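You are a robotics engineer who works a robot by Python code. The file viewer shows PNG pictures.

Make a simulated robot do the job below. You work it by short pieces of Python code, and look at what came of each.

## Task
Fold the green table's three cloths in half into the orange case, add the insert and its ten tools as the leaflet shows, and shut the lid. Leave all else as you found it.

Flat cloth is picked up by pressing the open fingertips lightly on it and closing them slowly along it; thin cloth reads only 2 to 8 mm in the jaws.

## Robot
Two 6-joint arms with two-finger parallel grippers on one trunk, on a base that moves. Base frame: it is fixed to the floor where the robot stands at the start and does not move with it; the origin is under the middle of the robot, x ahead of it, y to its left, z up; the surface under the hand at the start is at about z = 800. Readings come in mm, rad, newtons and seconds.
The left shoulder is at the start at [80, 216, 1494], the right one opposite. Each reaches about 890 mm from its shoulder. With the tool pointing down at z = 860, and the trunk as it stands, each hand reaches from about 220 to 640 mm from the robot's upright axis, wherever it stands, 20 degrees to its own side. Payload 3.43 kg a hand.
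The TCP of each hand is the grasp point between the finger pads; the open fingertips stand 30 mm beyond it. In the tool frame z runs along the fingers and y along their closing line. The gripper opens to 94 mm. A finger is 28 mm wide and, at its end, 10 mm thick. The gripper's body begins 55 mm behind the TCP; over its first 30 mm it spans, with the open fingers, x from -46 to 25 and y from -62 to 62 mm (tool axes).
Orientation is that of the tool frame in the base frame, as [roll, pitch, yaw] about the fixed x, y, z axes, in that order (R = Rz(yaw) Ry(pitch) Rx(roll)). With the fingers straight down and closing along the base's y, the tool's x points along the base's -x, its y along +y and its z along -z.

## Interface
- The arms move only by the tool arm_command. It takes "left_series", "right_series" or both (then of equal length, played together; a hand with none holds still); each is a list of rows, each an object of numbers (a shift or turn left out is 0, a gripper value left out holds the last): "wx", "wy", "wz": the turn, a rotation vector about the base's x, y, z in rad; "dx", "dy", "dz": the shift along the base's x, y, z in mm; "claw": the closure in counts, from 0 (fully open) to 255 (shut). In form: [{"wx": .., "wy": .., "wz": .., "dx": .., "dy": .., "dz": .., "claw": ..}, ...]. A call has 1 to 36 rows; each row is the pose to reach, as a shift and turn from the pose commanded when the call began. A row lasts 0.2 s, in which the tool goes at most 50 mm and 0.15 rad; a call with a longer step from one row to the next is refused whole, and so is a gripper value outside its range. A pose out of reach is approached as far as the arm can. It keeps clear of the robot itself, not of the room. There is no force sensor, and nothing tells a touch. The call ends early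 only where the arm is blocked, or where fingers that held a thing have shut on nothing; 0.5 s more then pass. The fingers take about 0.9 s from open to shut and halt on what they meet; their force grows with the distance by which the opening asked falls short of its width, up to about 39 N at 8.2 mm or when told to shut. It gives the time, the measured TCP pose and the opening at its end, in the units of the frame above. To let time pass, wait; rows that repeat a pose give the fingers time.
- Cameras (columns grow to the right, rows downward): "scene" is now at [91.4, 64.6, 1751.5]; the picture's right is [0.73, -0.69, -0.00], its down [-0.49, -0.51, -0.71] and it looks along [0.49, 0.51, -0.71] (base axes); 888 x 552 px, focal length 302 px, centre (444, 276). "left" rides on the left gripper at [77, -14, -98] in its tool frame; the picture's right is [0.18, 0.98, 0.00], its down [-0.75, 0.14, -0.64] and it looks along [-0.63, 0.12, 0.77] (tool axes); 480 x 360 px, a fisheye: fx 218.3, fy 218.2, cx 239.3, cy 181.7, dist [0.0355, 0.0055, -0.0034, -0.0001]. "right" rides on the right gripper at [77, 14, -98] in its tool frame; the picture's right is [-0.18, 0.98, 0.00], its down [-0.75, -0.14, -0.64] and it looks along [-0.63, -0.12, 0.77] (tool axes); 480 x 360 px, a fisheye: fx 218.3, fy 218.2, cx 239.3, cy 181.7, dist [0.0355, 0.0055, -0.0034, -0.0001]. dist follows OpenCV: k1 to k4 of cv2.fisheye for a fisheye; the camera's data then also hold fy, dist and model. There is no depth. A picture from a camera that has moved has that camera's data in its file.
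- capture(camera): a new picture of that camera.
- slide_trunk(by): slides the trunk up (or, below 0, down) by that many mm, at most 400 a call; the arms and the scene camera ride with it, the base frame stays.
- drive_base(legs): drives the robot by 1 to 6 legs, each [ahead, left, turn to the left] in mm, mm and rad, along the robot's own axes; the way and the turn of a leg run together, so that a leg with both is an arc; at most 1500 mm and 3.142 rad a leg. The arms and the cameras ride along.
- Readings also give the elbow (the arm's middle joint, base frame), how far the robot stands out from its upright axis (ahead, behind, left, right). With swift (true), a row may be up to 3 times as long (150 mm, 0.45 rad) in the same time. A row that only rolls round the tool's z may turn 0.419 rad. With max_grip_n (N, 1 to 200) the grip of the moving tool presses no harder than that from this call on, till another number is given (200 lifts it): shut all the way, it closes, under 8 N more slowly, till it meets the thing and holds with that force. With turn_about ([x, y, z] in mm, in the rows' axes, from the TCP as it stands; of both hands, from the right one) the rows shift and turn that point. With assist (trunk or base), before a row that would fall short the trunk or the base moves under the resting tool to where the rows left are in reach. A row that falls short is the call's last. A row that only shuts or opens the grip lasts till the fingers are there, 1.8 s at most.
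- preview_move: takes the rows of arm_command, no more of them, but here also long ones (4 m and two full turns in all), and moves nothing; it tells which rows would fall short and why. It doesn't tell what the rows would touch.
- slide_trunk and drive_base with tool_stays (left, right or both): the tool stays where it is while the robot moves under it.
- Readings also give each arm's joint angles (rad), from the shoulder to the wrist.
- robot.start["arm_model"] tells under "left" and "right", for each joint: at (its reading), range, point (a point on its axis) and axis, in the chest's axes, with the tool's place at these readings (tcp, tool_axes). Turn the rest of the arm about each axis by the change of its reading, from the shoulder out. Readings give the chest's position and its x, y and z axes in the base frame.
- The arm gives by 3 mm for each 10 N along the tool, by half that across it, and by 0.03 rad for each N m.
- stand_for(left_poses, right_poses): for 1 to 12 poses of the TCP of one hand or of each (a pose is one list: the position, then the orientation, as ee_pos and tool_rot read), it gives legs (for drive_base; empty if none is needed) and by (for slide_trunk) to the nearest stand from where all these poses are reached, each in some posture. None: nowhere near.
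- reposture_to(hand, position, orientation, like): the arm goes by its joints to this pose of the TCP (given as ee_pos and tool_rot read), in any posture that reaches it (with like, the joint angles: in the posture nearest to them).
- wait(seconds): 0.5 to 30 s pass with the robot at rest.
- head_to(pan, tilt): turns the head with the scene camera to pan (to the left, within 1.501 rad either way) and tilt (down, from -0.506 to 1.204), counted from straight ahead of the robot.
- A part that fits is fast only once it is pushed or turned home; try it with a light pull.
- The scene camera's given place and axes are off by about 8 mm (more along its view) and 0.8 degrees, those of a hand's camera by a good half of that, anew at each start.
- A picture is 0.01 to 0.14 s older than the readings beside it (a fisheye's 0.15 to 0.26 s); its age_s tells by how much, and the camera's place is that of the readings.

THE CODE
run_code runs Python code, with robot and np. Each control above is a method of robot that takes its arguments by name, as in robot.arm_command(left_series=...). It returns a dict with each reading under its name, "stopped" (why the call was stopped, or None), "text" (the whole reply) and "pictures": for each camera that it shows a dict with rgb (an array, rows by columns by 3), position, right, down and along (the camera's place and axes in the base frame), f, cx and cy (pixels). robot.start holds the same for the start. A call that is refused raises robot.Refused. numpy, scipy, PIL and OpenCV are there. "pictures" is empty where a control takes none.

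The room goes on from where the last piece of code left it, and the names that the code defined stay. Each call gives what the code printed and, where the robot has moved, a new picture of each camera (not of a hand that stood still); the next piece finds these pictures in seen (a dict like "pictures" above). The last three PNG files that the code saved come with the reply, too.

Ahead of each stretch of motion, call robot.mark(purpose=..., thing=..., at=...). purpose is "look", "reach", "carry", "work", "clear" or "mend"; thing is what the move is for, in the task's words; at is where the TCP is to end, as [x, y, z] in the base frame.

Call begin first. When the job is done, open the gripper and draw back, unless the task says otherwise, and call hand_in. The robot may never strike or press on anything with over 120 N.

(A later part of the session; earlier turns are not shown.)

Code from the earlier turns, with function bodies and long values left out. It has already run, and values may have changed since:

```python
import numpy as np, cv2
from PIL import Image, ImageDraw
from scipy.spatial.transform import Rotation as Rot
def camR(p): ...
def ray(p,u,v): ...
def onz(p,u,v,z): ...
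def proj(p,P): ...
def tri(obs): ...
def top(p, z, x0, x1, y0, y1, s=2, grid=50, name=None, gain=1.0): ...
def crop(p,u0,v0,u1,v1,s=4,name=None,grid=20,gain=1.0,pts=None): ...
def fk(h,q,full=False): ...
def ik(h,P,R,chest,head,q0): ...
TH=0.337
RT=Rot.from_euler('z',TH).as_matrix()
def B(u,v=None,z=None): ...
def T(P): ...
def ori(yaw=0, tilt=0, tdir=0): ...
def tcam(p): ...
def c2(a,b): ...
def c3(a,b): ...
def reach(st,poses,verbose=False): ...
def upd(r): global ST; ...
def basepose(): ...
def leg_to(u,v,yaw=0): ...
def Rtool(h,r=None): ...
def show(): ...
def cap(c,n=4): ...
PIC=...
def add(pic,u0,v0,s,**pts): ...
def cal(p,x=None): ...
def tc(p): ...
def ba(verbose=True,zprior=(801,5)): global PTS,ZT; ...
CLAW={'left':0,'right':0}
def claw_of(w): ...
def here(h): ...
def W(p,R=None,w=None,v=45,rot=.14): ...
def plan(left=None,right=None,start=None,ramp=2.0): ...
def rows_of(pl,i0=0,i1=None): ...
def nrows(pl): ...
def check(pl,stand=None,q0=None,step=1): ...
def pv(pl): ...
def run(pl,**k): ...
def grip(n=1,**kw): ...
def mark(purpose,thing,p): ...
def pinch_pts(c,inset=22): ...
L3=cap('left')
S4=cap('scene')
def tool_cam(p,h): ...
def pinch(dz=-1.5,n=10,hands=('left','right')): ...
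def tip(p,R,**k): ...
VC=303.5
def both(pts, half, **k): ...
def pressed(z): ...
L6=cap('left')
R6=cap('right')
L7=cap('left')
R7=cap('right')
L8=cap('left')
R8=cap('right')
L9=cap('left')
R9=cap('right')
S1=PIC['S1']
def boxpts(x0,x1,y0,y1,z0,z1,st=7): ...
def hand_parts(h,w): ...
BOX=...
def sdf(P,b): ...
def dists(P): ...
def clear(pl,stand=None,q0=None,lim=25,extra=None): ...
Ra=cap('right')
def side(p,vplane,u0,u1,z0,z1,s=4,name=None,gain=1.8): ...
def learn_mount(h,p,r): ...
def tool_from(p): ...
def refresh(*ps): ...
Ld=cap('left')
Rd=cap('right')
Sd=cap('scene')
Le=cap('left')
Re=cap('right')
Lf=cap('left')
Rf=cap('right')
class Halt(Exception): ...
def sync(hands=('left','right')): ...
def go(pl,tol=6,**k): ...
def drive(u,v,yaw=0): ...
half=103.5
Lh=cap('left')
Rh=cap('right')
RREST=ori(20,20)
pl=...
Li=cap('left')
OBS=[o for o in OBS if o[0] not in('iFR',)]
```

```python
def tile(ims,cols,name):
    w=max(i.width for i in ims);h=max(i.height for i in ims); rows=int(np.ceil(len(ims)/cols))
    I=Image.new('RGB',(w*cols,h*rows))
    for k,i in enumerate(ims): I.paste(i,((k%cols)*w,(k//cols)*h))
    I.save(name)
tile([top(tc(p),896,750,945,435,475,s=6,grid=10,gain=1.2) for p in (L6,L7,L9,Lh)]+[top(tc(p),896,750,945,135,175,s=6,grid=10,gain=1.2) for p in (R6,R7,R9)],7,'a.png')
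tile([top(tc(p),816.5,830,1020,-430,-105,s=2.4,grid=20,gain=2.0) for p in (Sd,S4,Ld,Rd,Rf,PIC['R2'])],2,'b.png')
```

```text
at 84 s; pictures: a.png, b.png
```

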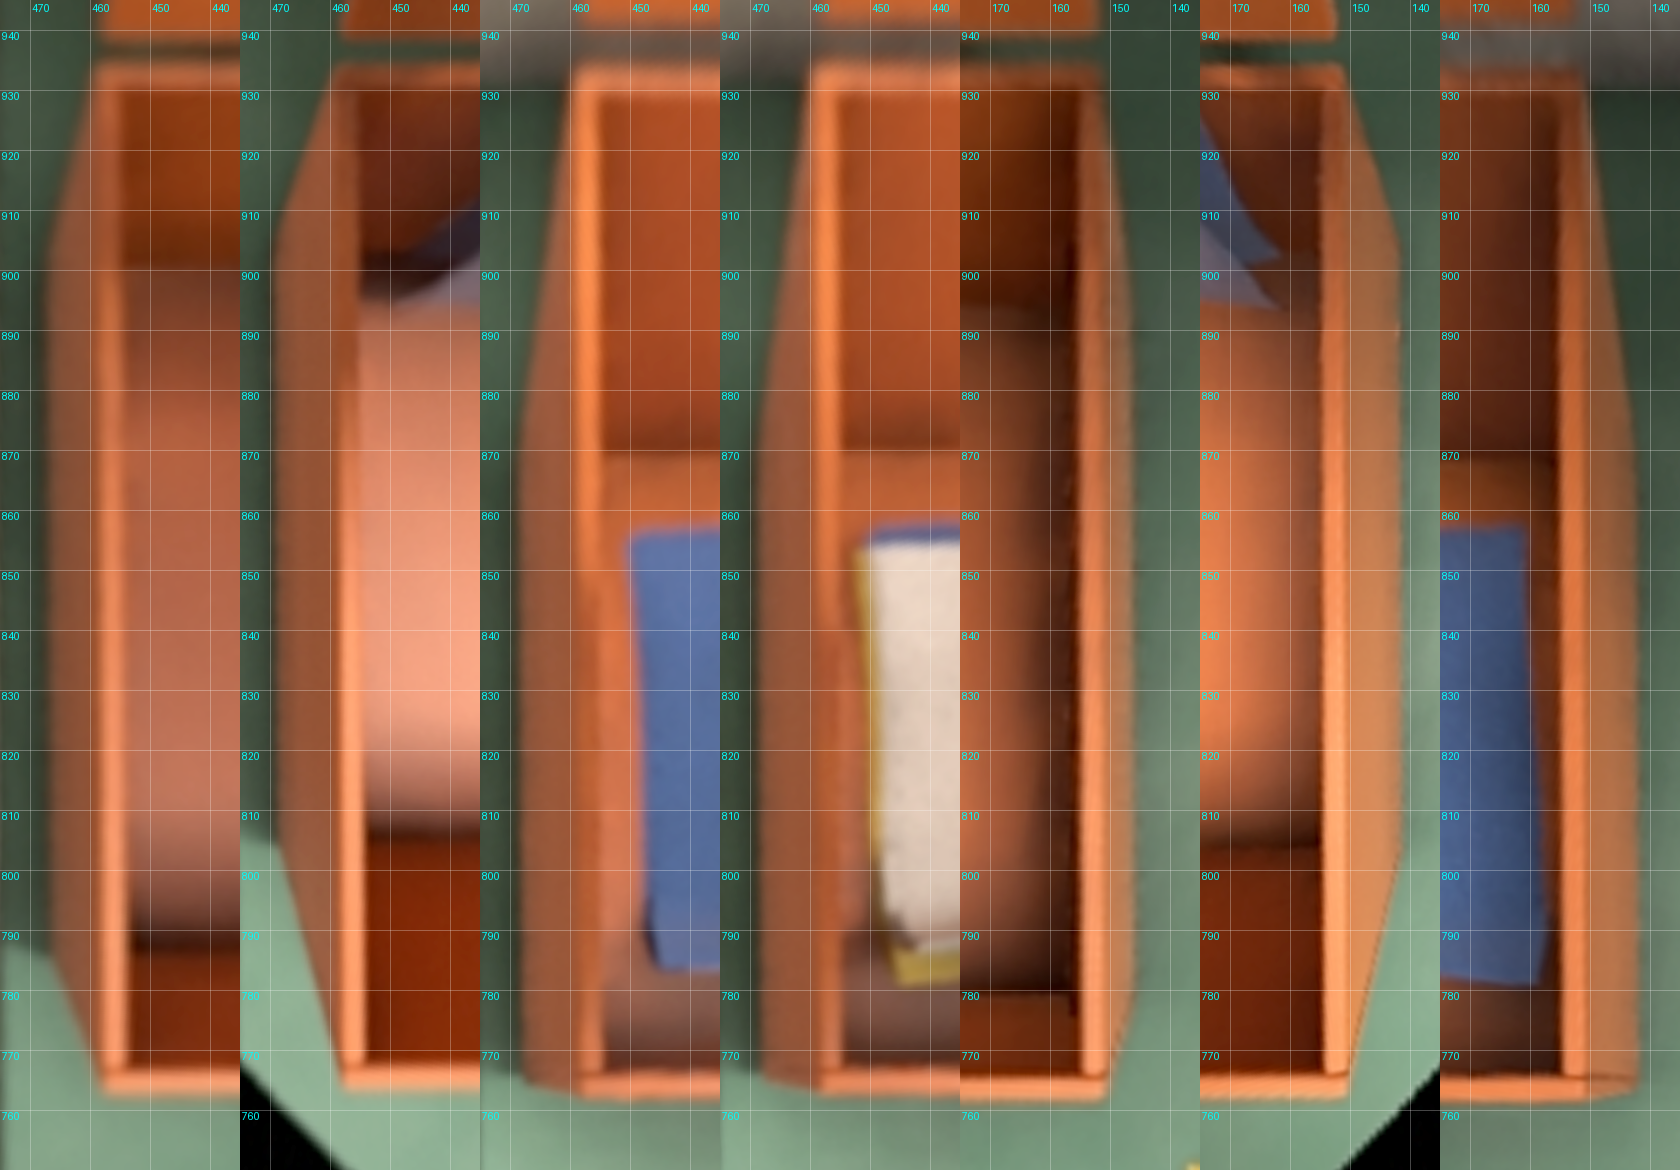

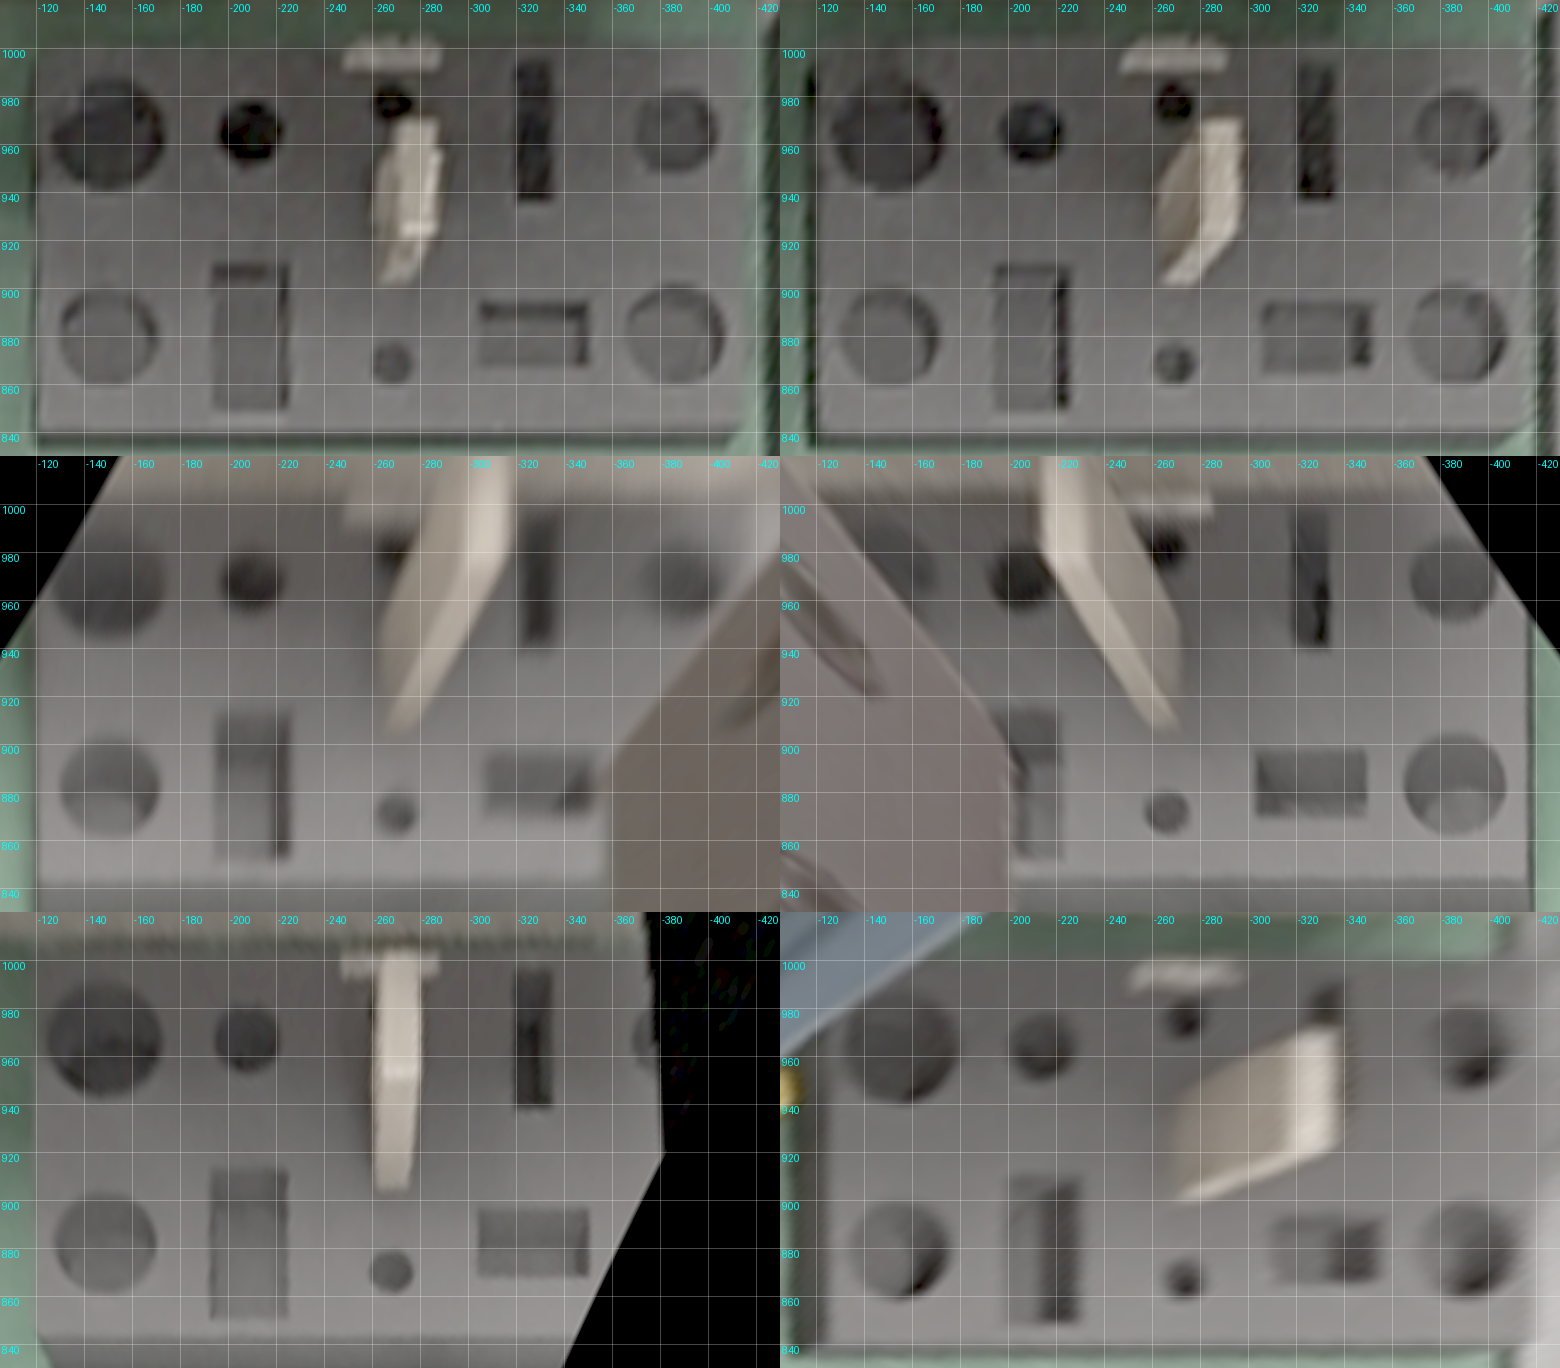

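```python
src7=open('h7.py').read().replace("for j in (3,5)]","for j in (4,5)]").replace("parts['forearm']=(np.linspace(a,b,10),44)","parts['forearm']=(np.linspace(a,b,20),40)").replace("(-140,-160,-180,-205.)]),44)","(-140,-160,-180,-205.)]),41)")
keep=dict(BOX); exec(src7); BOX.update(keep); open('h7.py','w').write(src7)
BOX.update(front=((762,766),(151,459),(800,897)),back=((930,934),(151,459),(800,897)),caseL=((762,934),(455.2,459),(800,897)),caseR=((762,934),(151,154.7),(800,897)))
def cylbox(u,v,r,h): return ((u-r,u+r),(v-r,v+r),(800,800+h))
TOOLB=dict(cup1=cylbox(847,-71,19,36),cup2=cylbox(763,-191,19,36),tape=cylbox(767,-111,22,28),teal=cylbox(755,-12,11,47),jar=cylbox(825,1,16,31),vial1=cylbox(473,-121,8,43),vial2=cylbox(659,-133,8,43),
  purple=((753,805),(-317,-250),(800,829)),green=((734,769),(-383,-332),(800,836)),yellow=((895,945),(-85,-20),(800,838)))
BOX.update(TOOLB); BOX['table']=((438,1033),(-1200,1000),(760,799)); BOX['printer']=((880,1033),(-600,-445),(800,900))
top(tc(Sd),830,700,1000,-130,60,s=4,grid=20,gain=1.6,name='a.png')
G=10
IC=np.array([922.5,-268,800.])
Rg0=ori(-179.9,G); tip0=IC+[2,0,24]
TCP0=tip0-30*T(Rg0[:,2])
ins=boxpts(-80,80,-148,148,0,17,8)+IC
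LOADI=(ins-TCP0)@(RT.T@Rg0)
def piv(t,du,dz,dv=0,**k):
    e=np.array([842.5,-268,800.]); Q=Rot.from_rotvec([0,-np.radians(t),0]).as_matrix()
    return W(e+[du,dv,dz]+Q@(TCP0-e),RT@Q@RT.T@Rg0,**k)
CL=dict(CLAW)
for stand in [(245,-450,0,1408.7),(245,-330,-15,1408.7),(240,-280,-20,1408.7)]:
    CLAW['left']=claw_of(16)
    pl=plan(left=[piv(3,0,7,v=10),piv(14,-10,11,v=15),piv(25,-20,18,v=20),piv(25,-35,52,v=25),piv(20,-150,62),piv(0,-270,75)],start={'left':(TCP0,Rg0)})
    print(stand); clear(pl,stand=stand,q0={'left':[-.2,.6,0,.9,0,-1.3,-2.8]},lim=22,extra={'left':LOADI})
CLAW.update(CL)
```

```text
(245, -450, 0, 1408.7)
left rows 13 ik err 16.4 at 0 qmin [-0.13 -0.15  0.75 -0.09 -1.78 -3.  ] qmax [-0.08  0.66  2.11 -0.03 -1.13 -3.  ]
   near: {('cam', 'shelf'): (15.0, 7), ('cam', 'wall'): (16.0, 0), ('wrist', 'shelf'): (10.2, 3), ('load', 'cup2'): (21.9, 7), ('load', 'purple'): (11.3, 5), ('load', 'green'): (21.9, 7), ('load', 'table'): (2.7, 0), ('forearm', 'shelf'): (10.4, 1)}
(245, -330, -15, 1408.7)
left rows 13 ik err 0.0 at 0 qmin [-0.23 -0.22  1.04 -0.21 -1.8  -2.89] qmax [ 0.02  0.49  2.17 -0.05 -1.19 -2.68]
   near: {('cam', 'shelf'): (15.0, 7), ('cam', 'wall'): (16.0, 0), ('wrist', 'shelf'): (10.2, 3), ('load', 'cup2'): (21.9, 7), ('load', 'purple'): (11.3, 5), ('load', 'green'): (21.9, 7), ('load', 'table'): (2.7, 0), ('forearm', 'shelf'): (11.2, 3)}
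(240, -280, -20, 1408.7)
left rows 13 ik err 0.0 at 9 qmin [-0.28 -0.18  1.04 -0.27 -1.81 -2.81] qmax [ 0.03  0.49  2.14 -0.06 -1.21 -2.54]
   near: {('cam', 'shelf'): (15.0, 7), ('cam', 'wall'): (16.0, 0), ('wrist', 'shelf'): (10.2, 3), ('load', 'cup2'): (21.9, 7), ('load', 'purple'): (11.3, 5), ('load', 'green'): (21.9, 7), ('load', 'table'): (2.7, 0), ('forearm', 'shelf'): (11.2, 3)}
at 84 s; pictures: a.png
```

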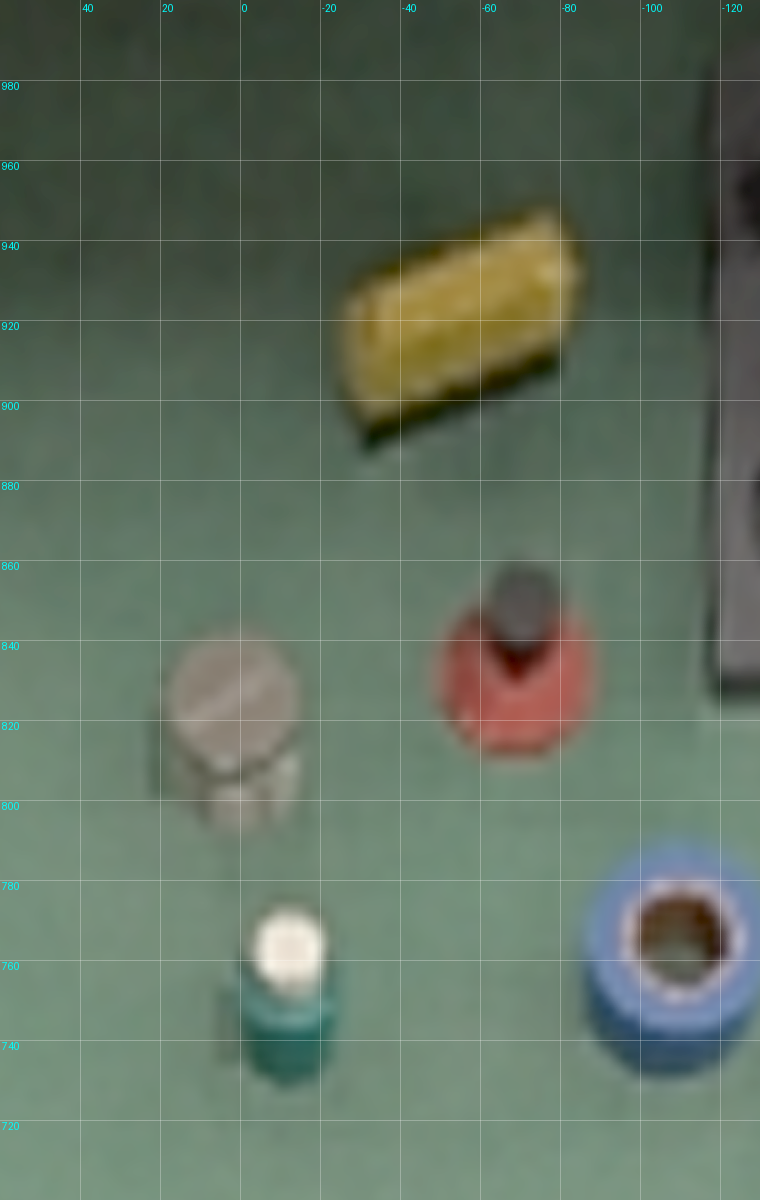

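```python
# anchor of the front-left strut, in robot axes
def inrobot(p,st):
    q=tc(p); q['position']=q['position']-[st[0],st[1],0]; return q
l0=cal(PIC['L0']); l3=inrobot(L3,(221.15,204.16)); s1=cal(S1)
X,e=tri([(l0,160,14.3),(l3,100,49.3),(s1,413,497.5)]); print(X,e)
n=np.array([-X[1],X[0],0]); n/=np.linalg.norm(n)
for uv in [(60,65.5),(30,81),(0,98.3)]:
    d=ray(l3,*uv); o=l3['position']; P=o-d*(o@n)/(d@n); print(P,np.hypot(*P[:2]))
POCK=dict(cupR=(890,187),purple=(889,246),vialB=(901,305),green=(889,364),cupL=(890,423),tape=(806,187),teal=(806,246),vialF=(794,305),yellow=(805,364),jar=(806,423))
PICK=dict(cup1=(847,-71),cup2=(763,-191),purple=(779,-283),green=(751,-358),vial2=(659,-133),vial1=(473,-121),tape=(767,-111),teal=(755,-12),jar=(825,1),yellow=(922,-55))
def test(st):
    ch=B(st[0],st[1],st[3]); hd=TH+np.radians(st[2]); o=[]
    for n,p,z in [(n,p,z) for n,p in POCK.items() for z in (888,955)]+[(n,p,z) for n,p in PICK.items() for z in (842,)]:
        q,e=ik('left',B(p[0],p[1],z),ori(-30),ch,hd,[0,.5,0,1.2,0,-1.7,0])
        if e>.5 or q[3]<.55 or q[0]<-.9 or q[5]<-1.97: o.append((n,z,round(e,1),q[[0,3,5]].round(2).tolist()))
    print(st,o)
for st in [(245,-70,-30,1420),(250,-60,-35,1420),(255,-50,-40,1425)]: test(st)
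```

```text
[184.15 183.14 699.92] [array([-34.7, -25.9]), array([36.3, 23.7]), array([-38.8,   4.4])]
[261.93 260.5  981.97] 369.41598476890147
[ 260.42  258.99 1002.52] 367.2770943424504
[ 259.67  258.25 1020.2 ] 366.22190583198585
(245, -70, -30, 1420) [('tape', 955, np.float64(0.0), [0.8, 1.82, -1.98])]
(250, -60, -35, 1420) [('tape', 955, np.float64(0.0), [0.92, 1.87, -1.99]), ('teal', 955, np.float64(0.0), [1.06, 1.8, -1.97])]
(255, -50, -40, 1425) [('tape', 955, np.float64(0.0), [1.04, 1.9, -1.98])]
at 84 s; pictures: none, as the robot has not moved
```

```python
tile([crop(S1,350,470,530,552,s=5,gain=1.4),crop(Sd,350,470,530,552,s=5,gain=1.4)],1,'a.png')
tile([crop(Rf,340,40,480,320,s=4,gain=1.5),crop(Rd,340,40,480,320,s=4,gain=1.5),crop(Ld,0,0,140,280,s=4,gain=1.5)],3,'b.png')
```

```text
at 84 s; pictures: a.png, b.png
```

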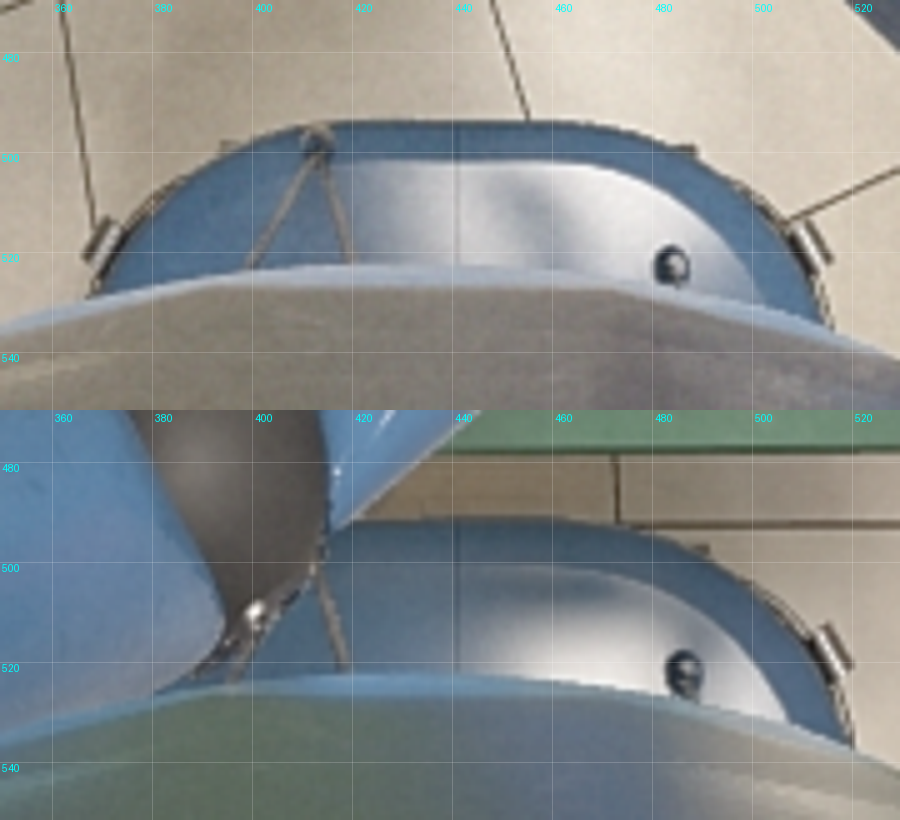

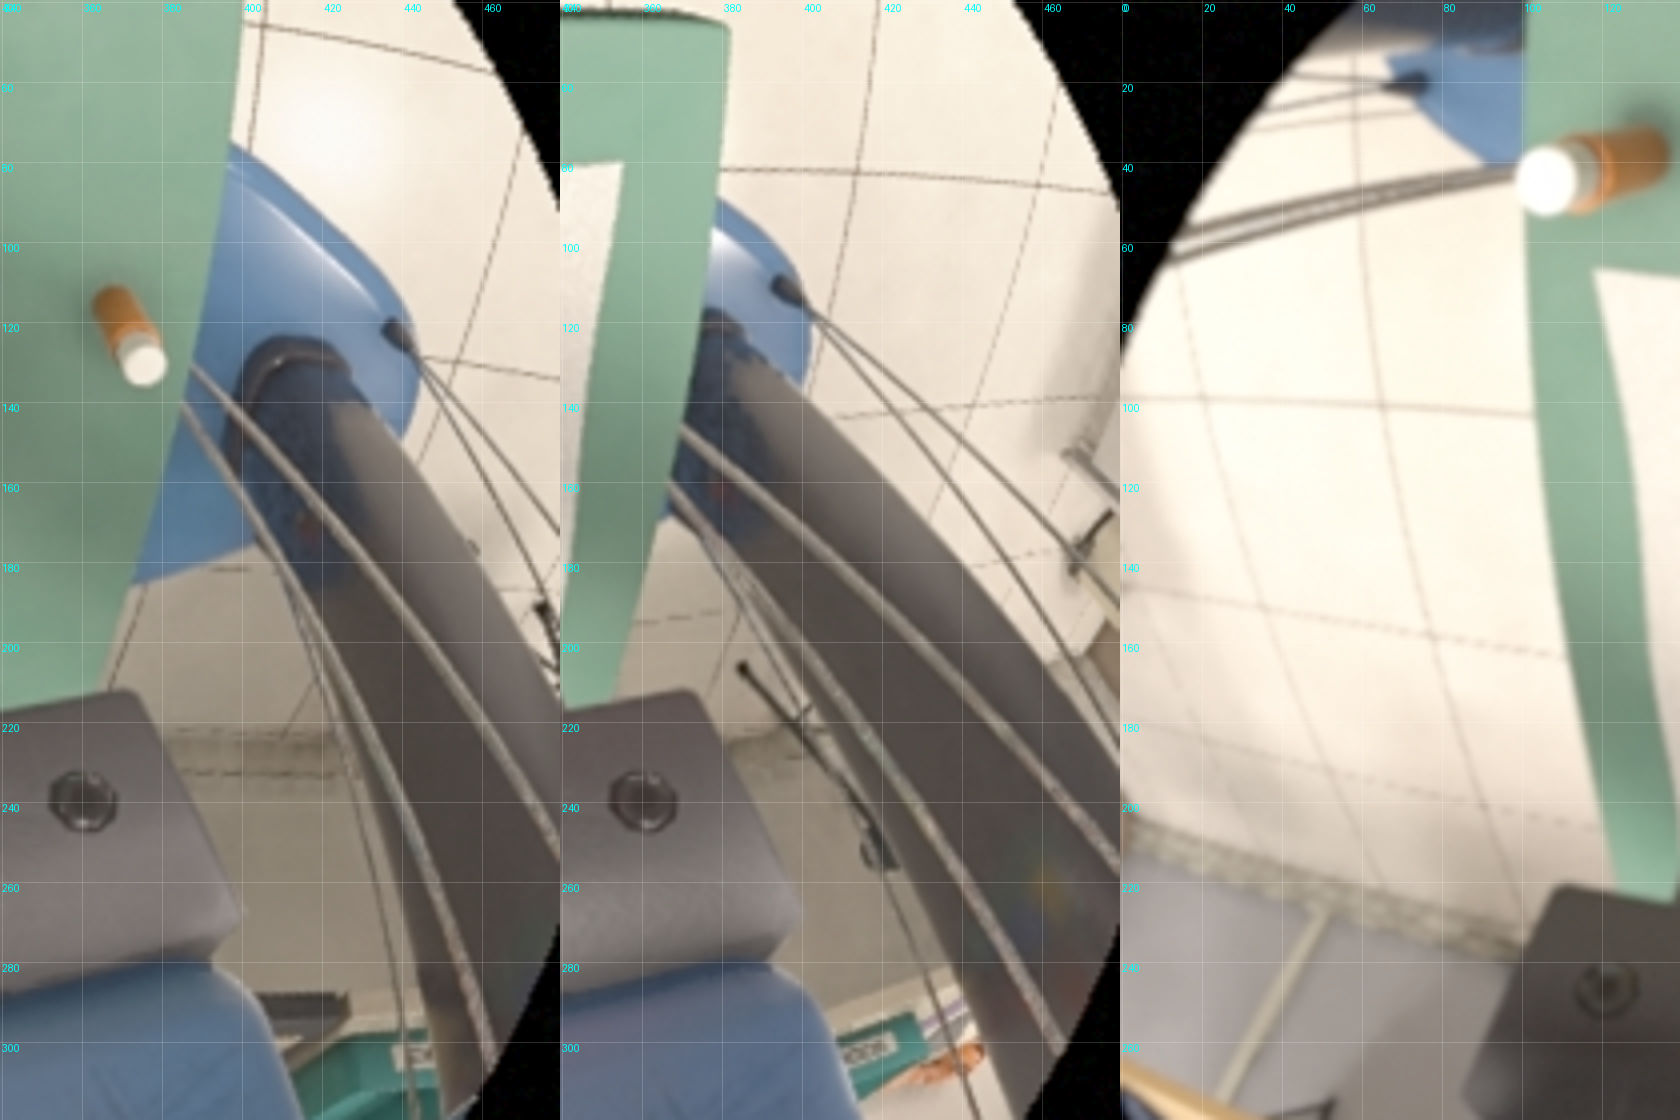

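```python
X,e=tri([(l0,160,14.3),(s1,413,497.5)]); print('anchor',X,e)
rf=inrobot(Rf,(220.7,208.6))
for nm,e2 in (('A',(399,522.5)),('B',(419.5,522))):
    n=np.cross(ray(s1,413,497.5),ray(s1,*e2)); n/=np.linalg.norm(n)
    for ln in ([(388,131.5),(436,185),(479,251)],[(385,141),(430,220),(463,302)]):
        Ps=[]
        for uv in ln:
            d=ray(rf,*uv); o=rf['position']; Ps.append(o+d*((s1['position']-o)@n)/(d@n))
        print(nm,np.round(Ps).tolist())
```

```text
anchor [226.36 109.83 282.92] [array([-0.1,  0.4]), array([-0.1,  0.5])]
A [[-1129.0, 1296.0, -2375.0], [-1633.0, 1460.0, -1228.0], [-1892.0, 1481.0, -143.0]]
A [[-621.0, 828.0, -1198.0], [-556.0, 612.0, 159.0], [-560.0, 538.0, 753.0]]
B [[-46.0, 6.0, 179.0], [-94.0, -33.0, 576.0], [-120.0, -55.0, 831.0]]
B [[-12.0, 15.0, 251.0], [-30.0, -13.0, 702.0], [-45.0, -30.0, 942.0]]
at 84 s; pictures: none, as the robot has not moved
```

```python
ld=inrobot(Ld,(220,-4.5))
print('anchor in Ld',proj(ld,X),'in L3',proj(l3,X))
for nm,e2 in (('A',(399,522.5)),('B',(419.5,522))):
    n=np.cross(ray(s1,413,497.5),ray(s1,*e2)); n/=np.linalg.norm(n)
    for cam,ln in ((l0,[(150,10),(132,0.5)]),(l3,[(128,98.5),(60,135),(0,180)]),(l3,[(100,49),(50,70),(0,98)]),(l3,[(130,122),(80,173),(35,228)])):
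        Ps=[]
        for uv in ln:
            d=ray(cam,*uv); o=cam['position']; Ps.append(o+d*((s1['position']-o)@n)/(d@n))
        print(nm,np.round(Ps).tolist())
```

```text
anchor in Ld [211.03 -45.31] in L3 [194.89  69.68]
A [[213.0, 107.0, 373.0], [192.0, 104.0, 501.0]]
A [[145.0, 113.0, 653.0], [102.0, 117.0, 830.0], [78.0, 117.0, 945.0]]
A [[20.0, 203.0, 559.0], [4.0, 191.0, 725.0], [-7.0, 183.0, 845.0]]
A [[174.0, 88.0, 710.0], [156.0, 79.0, 865.0], [142.0, 74.0, 969.0]]
B [[213.0, 100.0, 356.0], [189.0, 85.0, 462.0]]
B [[43.0, 28.0, 440.0], [-149.0, -55.0, 576.0], [-323.0, -132.0, 746.0]]
B [[2486.0, 809.0, 4465.0], [2369.0, 825.0, 3152.0], [2305.0, 837.0, 2361.0]]
B [[150.0, 61.0, 659.0], [120.0, 41.0, 825.0], [95.0, 25.0, 943.0]]
at 84 s; pictures: none, as the robot has not moved
```

```python
SP=(238,-250,-30,1408.7); SB=(238,-68,-30,1408.7)
def shift_pose(p,R,sa,sb):
    # a pose that rides along from stand sa to stand sb
    Q=Rot.from_euler('z',np.radians(sb[2]-sa[2])).as_matrix()
    return Q@(np.array(p)-[sa[0],sa[1],0])+[sb[0],sb[1],0], Q@R
def stand():
    c,hd=basepose(); c=T(c); return (c[0],c[1],np.degrees(hd-TH),c[2])
test(SB)
G=12
Rg0=ori(-179.9,G); tip0=IC+[2,0,24]; TCP0=tip0-30*T(Rg0[:,2]); LOADI=(ins-TCP0)@(RT.T@Rg0)
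pre=tip([740,-268,885],ori(-179.9,30))
p,R=shift_pose(pre['p'],pre['R'],SP,stand()); print(p)
sync()
pl=plan(left=[W([720,350,950],ori(-115,14,15),w=20),W(p,R,w=40)])
q=clear(pl)
# what the hand passes while driving
s0=np.array(stand()); mins={}
for s in np.linspace(0,1,21):
    pp,RR=shift_pose(p,R,s0,s0+(np.array(SP)-s0)*s)
    for n,(P,r) in hand_parts('left',40).items():
        for o,dd in dists(pp+P@(RT.T@RR).T).items(): mins[o]=min(mins.get(o,999),round(dd.min()-r))
print({k:v for k,v in mins.items() if v<60})
CL=dict(CLAW); CLAW['left']=claw_of(40)
pl2=plan(left=[tip([850,-268,872],ori(-179.9,27)),tip([905,-268,845],ori(-179.9,18),v=20),W(TCP0,Rg0,v=12)],start={'left':(pre['p'],pre['R'])})
q=clear(pl2,stand=SP,q0=q,lim=22)
CLAW['left']=claw_of(16)
pl3=plan(left=[piv(3,0,7,v=10),piv(14,-10,11,v=15),piv(24,-20,18,v=20),piv(24,-37,52,v=25),piv(18,-150,64),W([665,-235,935],ori(-150,4)),W([630,-170,935],ori(-90,0))],start={'left':(TCP0,Rg0)})
q=clear(pl3,stand=SP,q0=q,lim=22,extra={'left':LOADI})
Rp=ori(0.1,-G); KC=np.array([848,305,837.]); TCPP=KC+(TCP0-IC)*[-1,-1,1]
pl4=plan(left=[W([640,100,950],ori(-35,0)),W([720,270,978],ori(0,0)),W([820,305,975],ori(0,-7)),W(TCPP+[0,0,68],Rp),W(TCPP,Rp)],start={'left':(np.array([630,12,935.]),ori(-90,0))})
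q=clear(pl4,stand=SB,q0=q,lim=22,extra={'left':LOADI})
CLAW.update(CL)
```

```text
(238, -68, -30, 1408.7) [('tape', 955, np.float64(0.0), [0.79, 1.82, -2.01]), ('teal', 955, np.float64(0.0), [0.93, 1.75, -1.99]), ('vialF', 955, np.float64(0.0), [1.06, 1.69, -1.97])]
[651.47 436.55 910.98]
left rows 11 ik err 0.0 at 8 qmin [-0.27 -0.25  1.54 -0.32 -1.83 -2.48] qmax [-0.15  0.38  2.06 -0.03 -1.4  -1.34]
   near: {}
{'front': 33, 'caseR': 33, 'cup2': 45, 'tape': 54, 'teal': 39, 'purple': 55, 'green': 54}
left rows 11 ik err 0.0 at 10 qmin [-0.12 -0.22  1.19 -0.31 -1.4  -2.79] qmax [ 0.18  0.39  2.04 -0.07 -1.38 -2.51]
   near: {('cam', 'wall'): (19.8, 10), ('wrist', 'shelf'): (3.4, 5), ('forearm', 'shelf'): (4.3, 5)}
left rows 23 ik err 0.0 at 21 qmin [-0.11 -0.33  1.21 -0.29 -1.96 -2.79] qmax [ 0.22  0.38  2.29  0.   -1.21 -1.27]
   near: {('cam', 'shelf'): (15.7, 7), ('cam', 'wall'): (21.5, 0), ('wrist', 'shelf'): (13.7, 3), ('load', 'vial2'): (21.5, 9), ('load', 'purple'): (11.1, 5), ('load', 'table'): (2.6, 0), ('forearm', 'shelf'): (14.6, 3)}
left rows 19 ik err 25.6 at 13 qmin [ 0.23 -0.34  1.1  -0.1  -2.01 -1.24] qmax [ 1.08  0.52  2.33  0.   -1.81 -0.45]
   near: {('body', 'lid'): (18.6, 18), ('load', 'front'): (1.8, 6), ('load', 'back'): (2.0, 18), ('load', 'caseL'): (2.2, 18), ('load', 'caseR'): (2.3, 18), ('load', 'lid'): (6.8, 16)}
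at 84 s; pictures: none, as the robot has not moved
```

```python
mark('reach','insert',TCP0)
go(pl)
drive(SP[0],SP[1],SP[2])
upd(robot.head_to(pan=0.55,tilt=0.85))
```

```text
t 86.7 stopped None stand [ 220.64  208.47 1408.7 ] yaw 0.01 head [0.0, 0.852]
left [650.33 437.47 911.8 ] x [0.75 0.43 0.5 ] z [ 0.43  0.25 -0.87] w 39.1 q [-0.145, -0.246, 0.0, 2.063, -0.318, -1.403, -2.487]
right [591.18 -29.86 952.7 ] x [-0.88 -0.34 -0.32] z [ 0.34  0.   -0.94] w 40.1 q [0.103, -0.337, 0.0, 2.313, 0.035, -1.627, -0.447]
t 89.3 stopped None stand [ 240.74 -251.02 1408.7 ] yaw -29.06 head [0.0, 0.852]
left [ 727.57 -258.73  911.5 ] x [0.87 0.01 0.5 ] z [ 0.5   0.01 -0.87] w 39.1 q [-0.148, -0.244, 0.0, 2.061, -0.321, -1.405, -2.48]
right [ 449.36 -637.86  951.5 ] x [-0.94  0.13 -0.32] z [ 0.3  -0.16 -0.94] w 40.1 q [0.103, -0.337, 0.0, 2.313, 0.037, -1.628, -0.447]
at 91 s; pictures: scene, right, left
```

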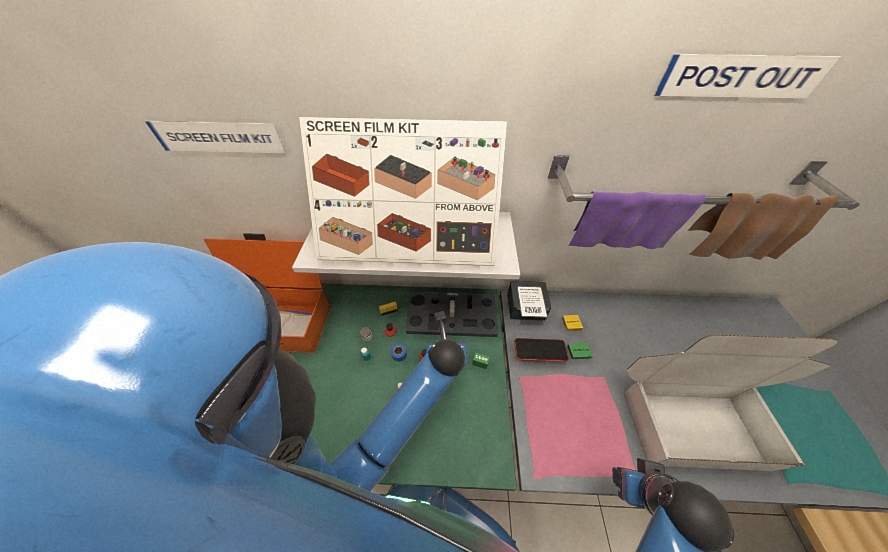

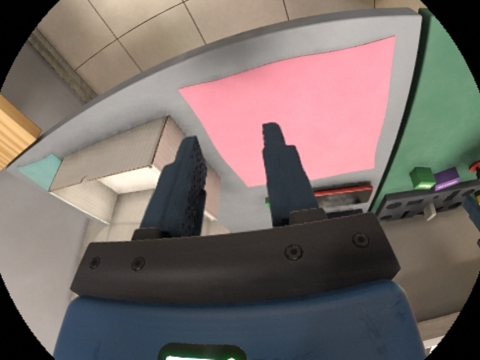

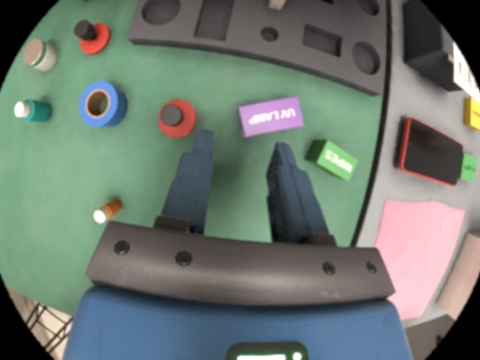

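```python
Lj=cap('left');Sj=cap('scene');Rj=cap('right'); refresh(Lj); show()
top(tc(Lj),817,720,960,-430,-100,s=4,grid=20,gain=1.5,name='a.png')
crop(Lj,0,0,400,230,s=4,name='b.png',gain=1.4)
crop(Sj,290,110,520,270,s=6,name='c.png',grid=0)
```

```text
t 90.6 stopped None stand [ 241.44 -246.6  1408.7 ] yaw -29.06 head [0.548, 0.85]
left [ 729.27 -256.59  911.44] x [0.87 0.02 0.5 ] z [ 0.5   0.01 -0.87] w 39.1 q [-0.147, -0.246, 0.0, 2.061, -0.319, -1.405, -2.482]
right [ 449.88 -634.87  952.6 ] x [-0.94  0.13 -0.32] z [ 0.3  -0.17 -0.94] w 40.1 q [0.103, -0.337, 0.0, 2.313, 0.035, -1.628, -0.445]
at 91 s; pictures: a.png, b.png, c.png
```

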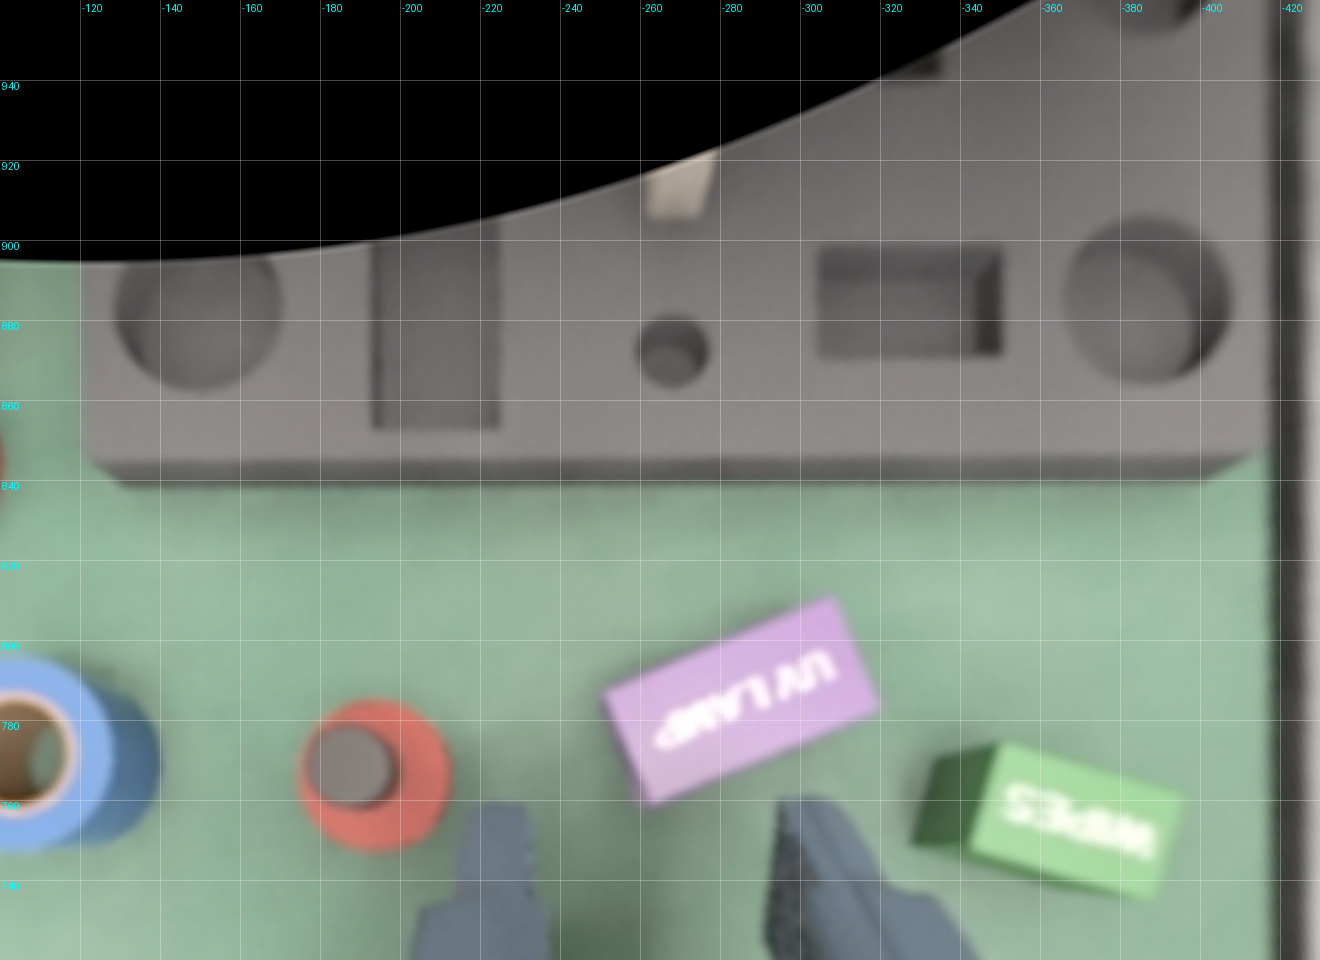

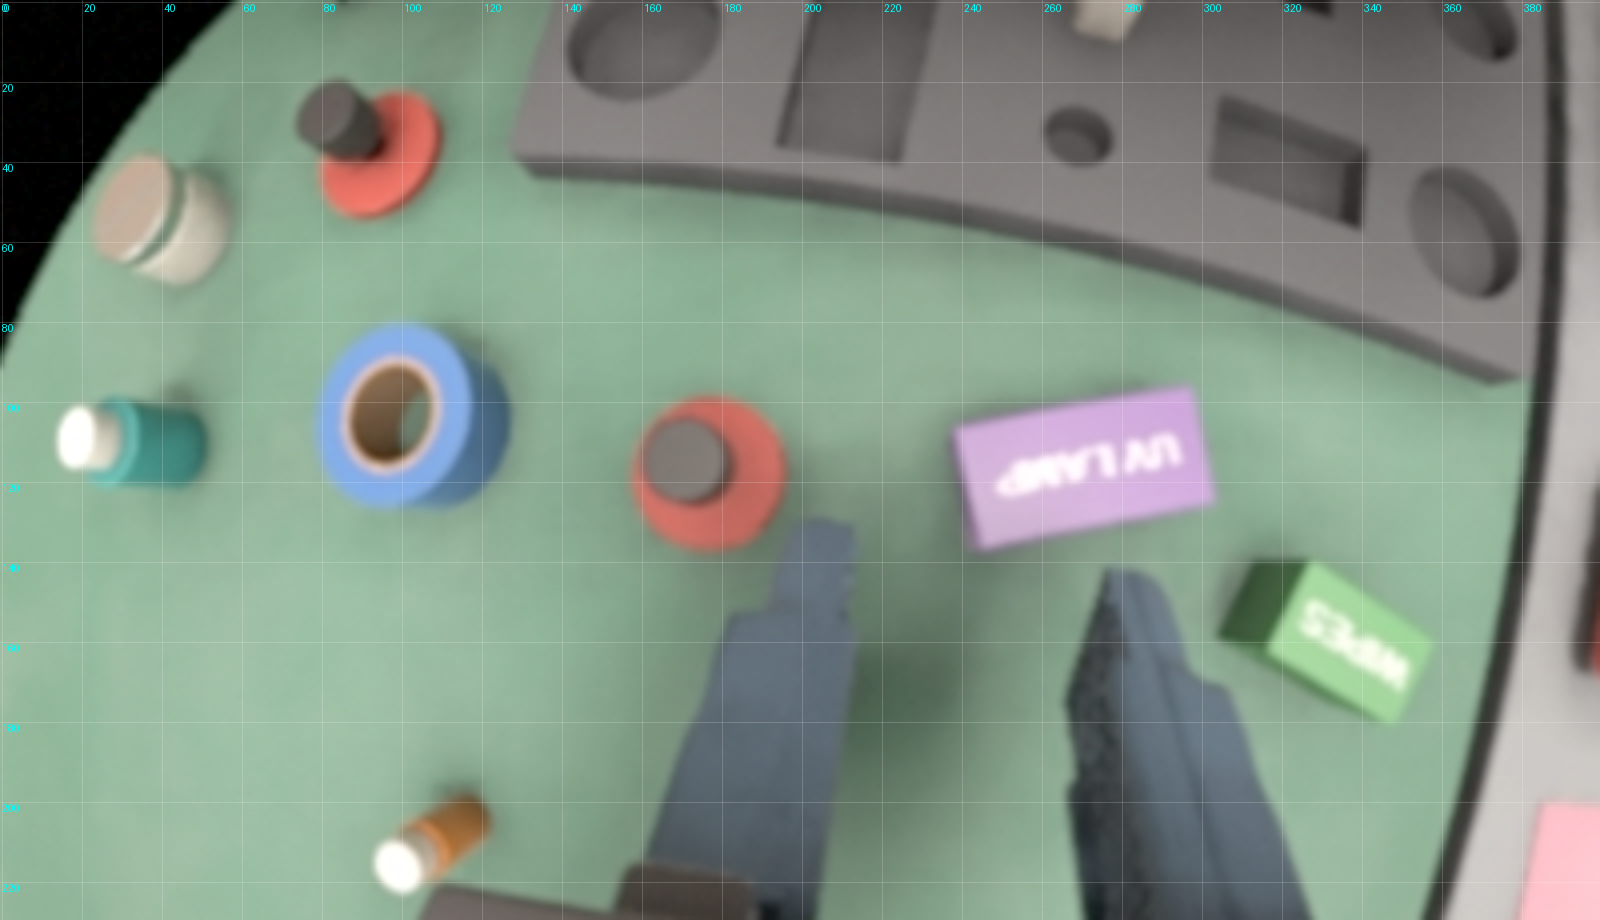

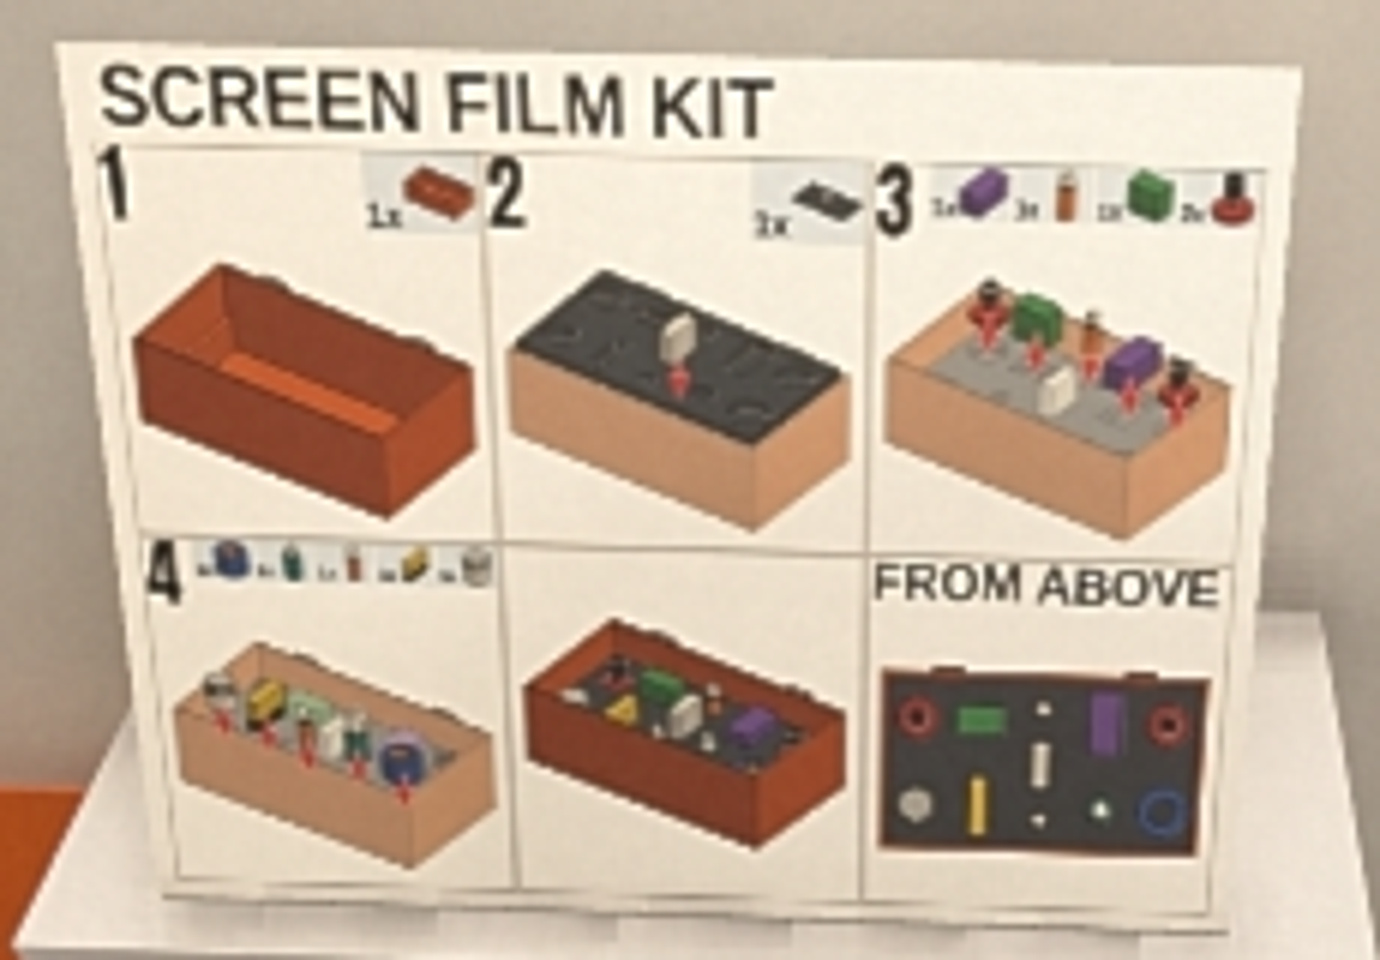

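```python
PIC.update(Lj=Lj)
OBS=[o for o in OBS if not(o[0]=='iFL' and o[1] in('Lf','Rf','S0','S2','S4'))]
add('Lj',0,0,4,iFL=(510,153),iFLb=(533,179),iFR=(1530,380),iFRb=(1490,385),p1=(979,551),p2=(953,427),p3=(1194,385),p4=(1218,502),g4=(1312,560),g1=(1436,643),g2=(1393,724),g3=(1266,650),cup2=(684,460),cup1=(328,114),tape=(393,414),teal=(76,438),jar=(132,208),vial2=(397,866))
ba(zprior=(801,.3),verbose=False)
for n in PTS:
    if n[0] not in 'cl' or n.startswith('cup'): print(n,PTS[n].round(1))
```

```text
scene [ 7.64  2.88 -3.09  7.72 -0.62  4.34] sd [1.43 2.08 1.   2.12 1.33 0.91]
left [-3.11 -3.32  3.   -1.03 -2.66 -0.89] sd [0.47 0.63 0.51 1.66 1.1  0.92]
right [ 3.16 -0.48  6.42  6.97 -8.39 -0.15] sd [0.5  0.56 0.48 1.58 1.12 0.89]
cloth z 801.4162857713669 0.37615528951015204
L0 rms 0.37 []
L2 rms 0.44 [('lidR', array([0.2, 1.1]))]
L3 rms 0.32 []
L4 rms 0.23 []
L6 rms 0.16 []
L7 rms 0.1 []
L8 rms 0.28 []
L9 rms 0.46 []
Ld rms 0.23 []
Lf rms 0.33 []
Lj rms 0.27 []
R0 rms 0.37 [('kBRt', array([-1.1,  0.8]))]
R2 rms 0.3 []
R3 rms 0.2 []
R4 rms 0.34 []
R6 rms 0.29 []
R7 rms 0.17 []
R8 rms 0.11 []
R9 rms 0.5 []
Rd rms 0.23 []
Rf rms 0.37 []
S0 rms 0.34 []
S1 rms 0.3 []
S2 rms 0.31 []
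S4 rms 0.38 [('kFLb', array([ 1.9, -0.4]))]
Sd rms 0.5 [('g2', array([0.1, 1.8]))]
cup1 [847.2 -71.3 834.6]
cup2 [ 763.7 -191.6  834.9]
g1 [ 756.8 -383.3  835.1]
g2 [ 733.8 -375.8  834.5]
g3 [ 745.5 -333.8  835.4]
g4 [ 769.3 -341.3  835.6]
iFL [ 842.1 -122.   818.1]
iFLb [ 842.5 -121.6  801.2]
iFR [ 843.4 -415.8  817.5]
iFRb [ 845.2 -416.   799.1]
jar [825.1   0.9 831. ]
kBLt [933.8 459.  897. ]
kBRt [933.3 150.5 897.3]
kFLb [763.6 457.6 800.4]
kFLt [762.  457.  895.3]
kFRb [763.  150.6 800.8]
kFRt [762.  150.3 896. ]
p1 [ 754.9 -261.2  827.2]
p2 [ 782.1 -250.5  827.4]
p3 [ 805.5 -305.7  827.6]
p4 [ 778.4 -317.   827.6]
shelf [ 808.4  108.7 1141.2]
tape [ 767.7 -111.1  827.6]
teal [755.1 -12.9 846.4]
vial1 [ 473.1 -121.8  843.3]
vial2 [ 658.9 -132.8  843.1]
at 91 s; pictures: none, as the robot has not moved
```

```python
IC=np.array([923.5,-268.7,800.]); ins=boxpts(-80,80,-148,148,0,17,8)+IC
Rg0=ori(-179.7,G); tip0=IC+[1,0,25]; TCP0=tip0-30*T(Rg0[:,2]); LOADI=(ins-TCP0)@(RT.T@Rg0)
sync(['left'])
pl=plan(left=[tip([825,-268,856],ori(-179.7,31),v=40),tip([885,-268.7,836],ori(-179.7,23),v=22),W(TCP0,Rg0,v=12)])
q=clear(pl,lim=22)
go(pl)
Lk=cap('left'); Sk=cap('scene')
top(tc(Lk),817.5,830,1020,-430,-105,s=4,grid=20,gain=1.6,name='a.png')
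crop(Sk,380,240,530,380,s=7,name='b.png',gain=1.4)
```

```text
left rows 12 ik err 0.0 at 1 qmin [-0.13 -0.22  1.19 -0.32 -1.39 -2.77] qmax [ 0.15  0.39  2.03 -0.07 -1.27 -2.49]
   near: {('cam', 'wall'): (19.8, 11)}
t 93.3 stopped None stand [ 241.67 -246.26 1408.7 ] yaw -29.05 head [0.548, 0.852]
left [ 917.03 -268.1   854.3 ] x [0.98 0.   0.21] z [ 0.21  0.   -0.98] w 39.1 q [0.148, 0.386, 0.0, 1.201, -0.077, -1.389, -2.773]
right [ 450.08 -634.62  952.7 ] x [-0.94  0.13 -0.32] z [ 0.3  -0.17 -0.94] w 40.1 q [0.103, -0.337, 0.0, 2.313, 0.035, -1.628, -0.445]
at 93 s; pictures: scene, left, a.png, b.png
```

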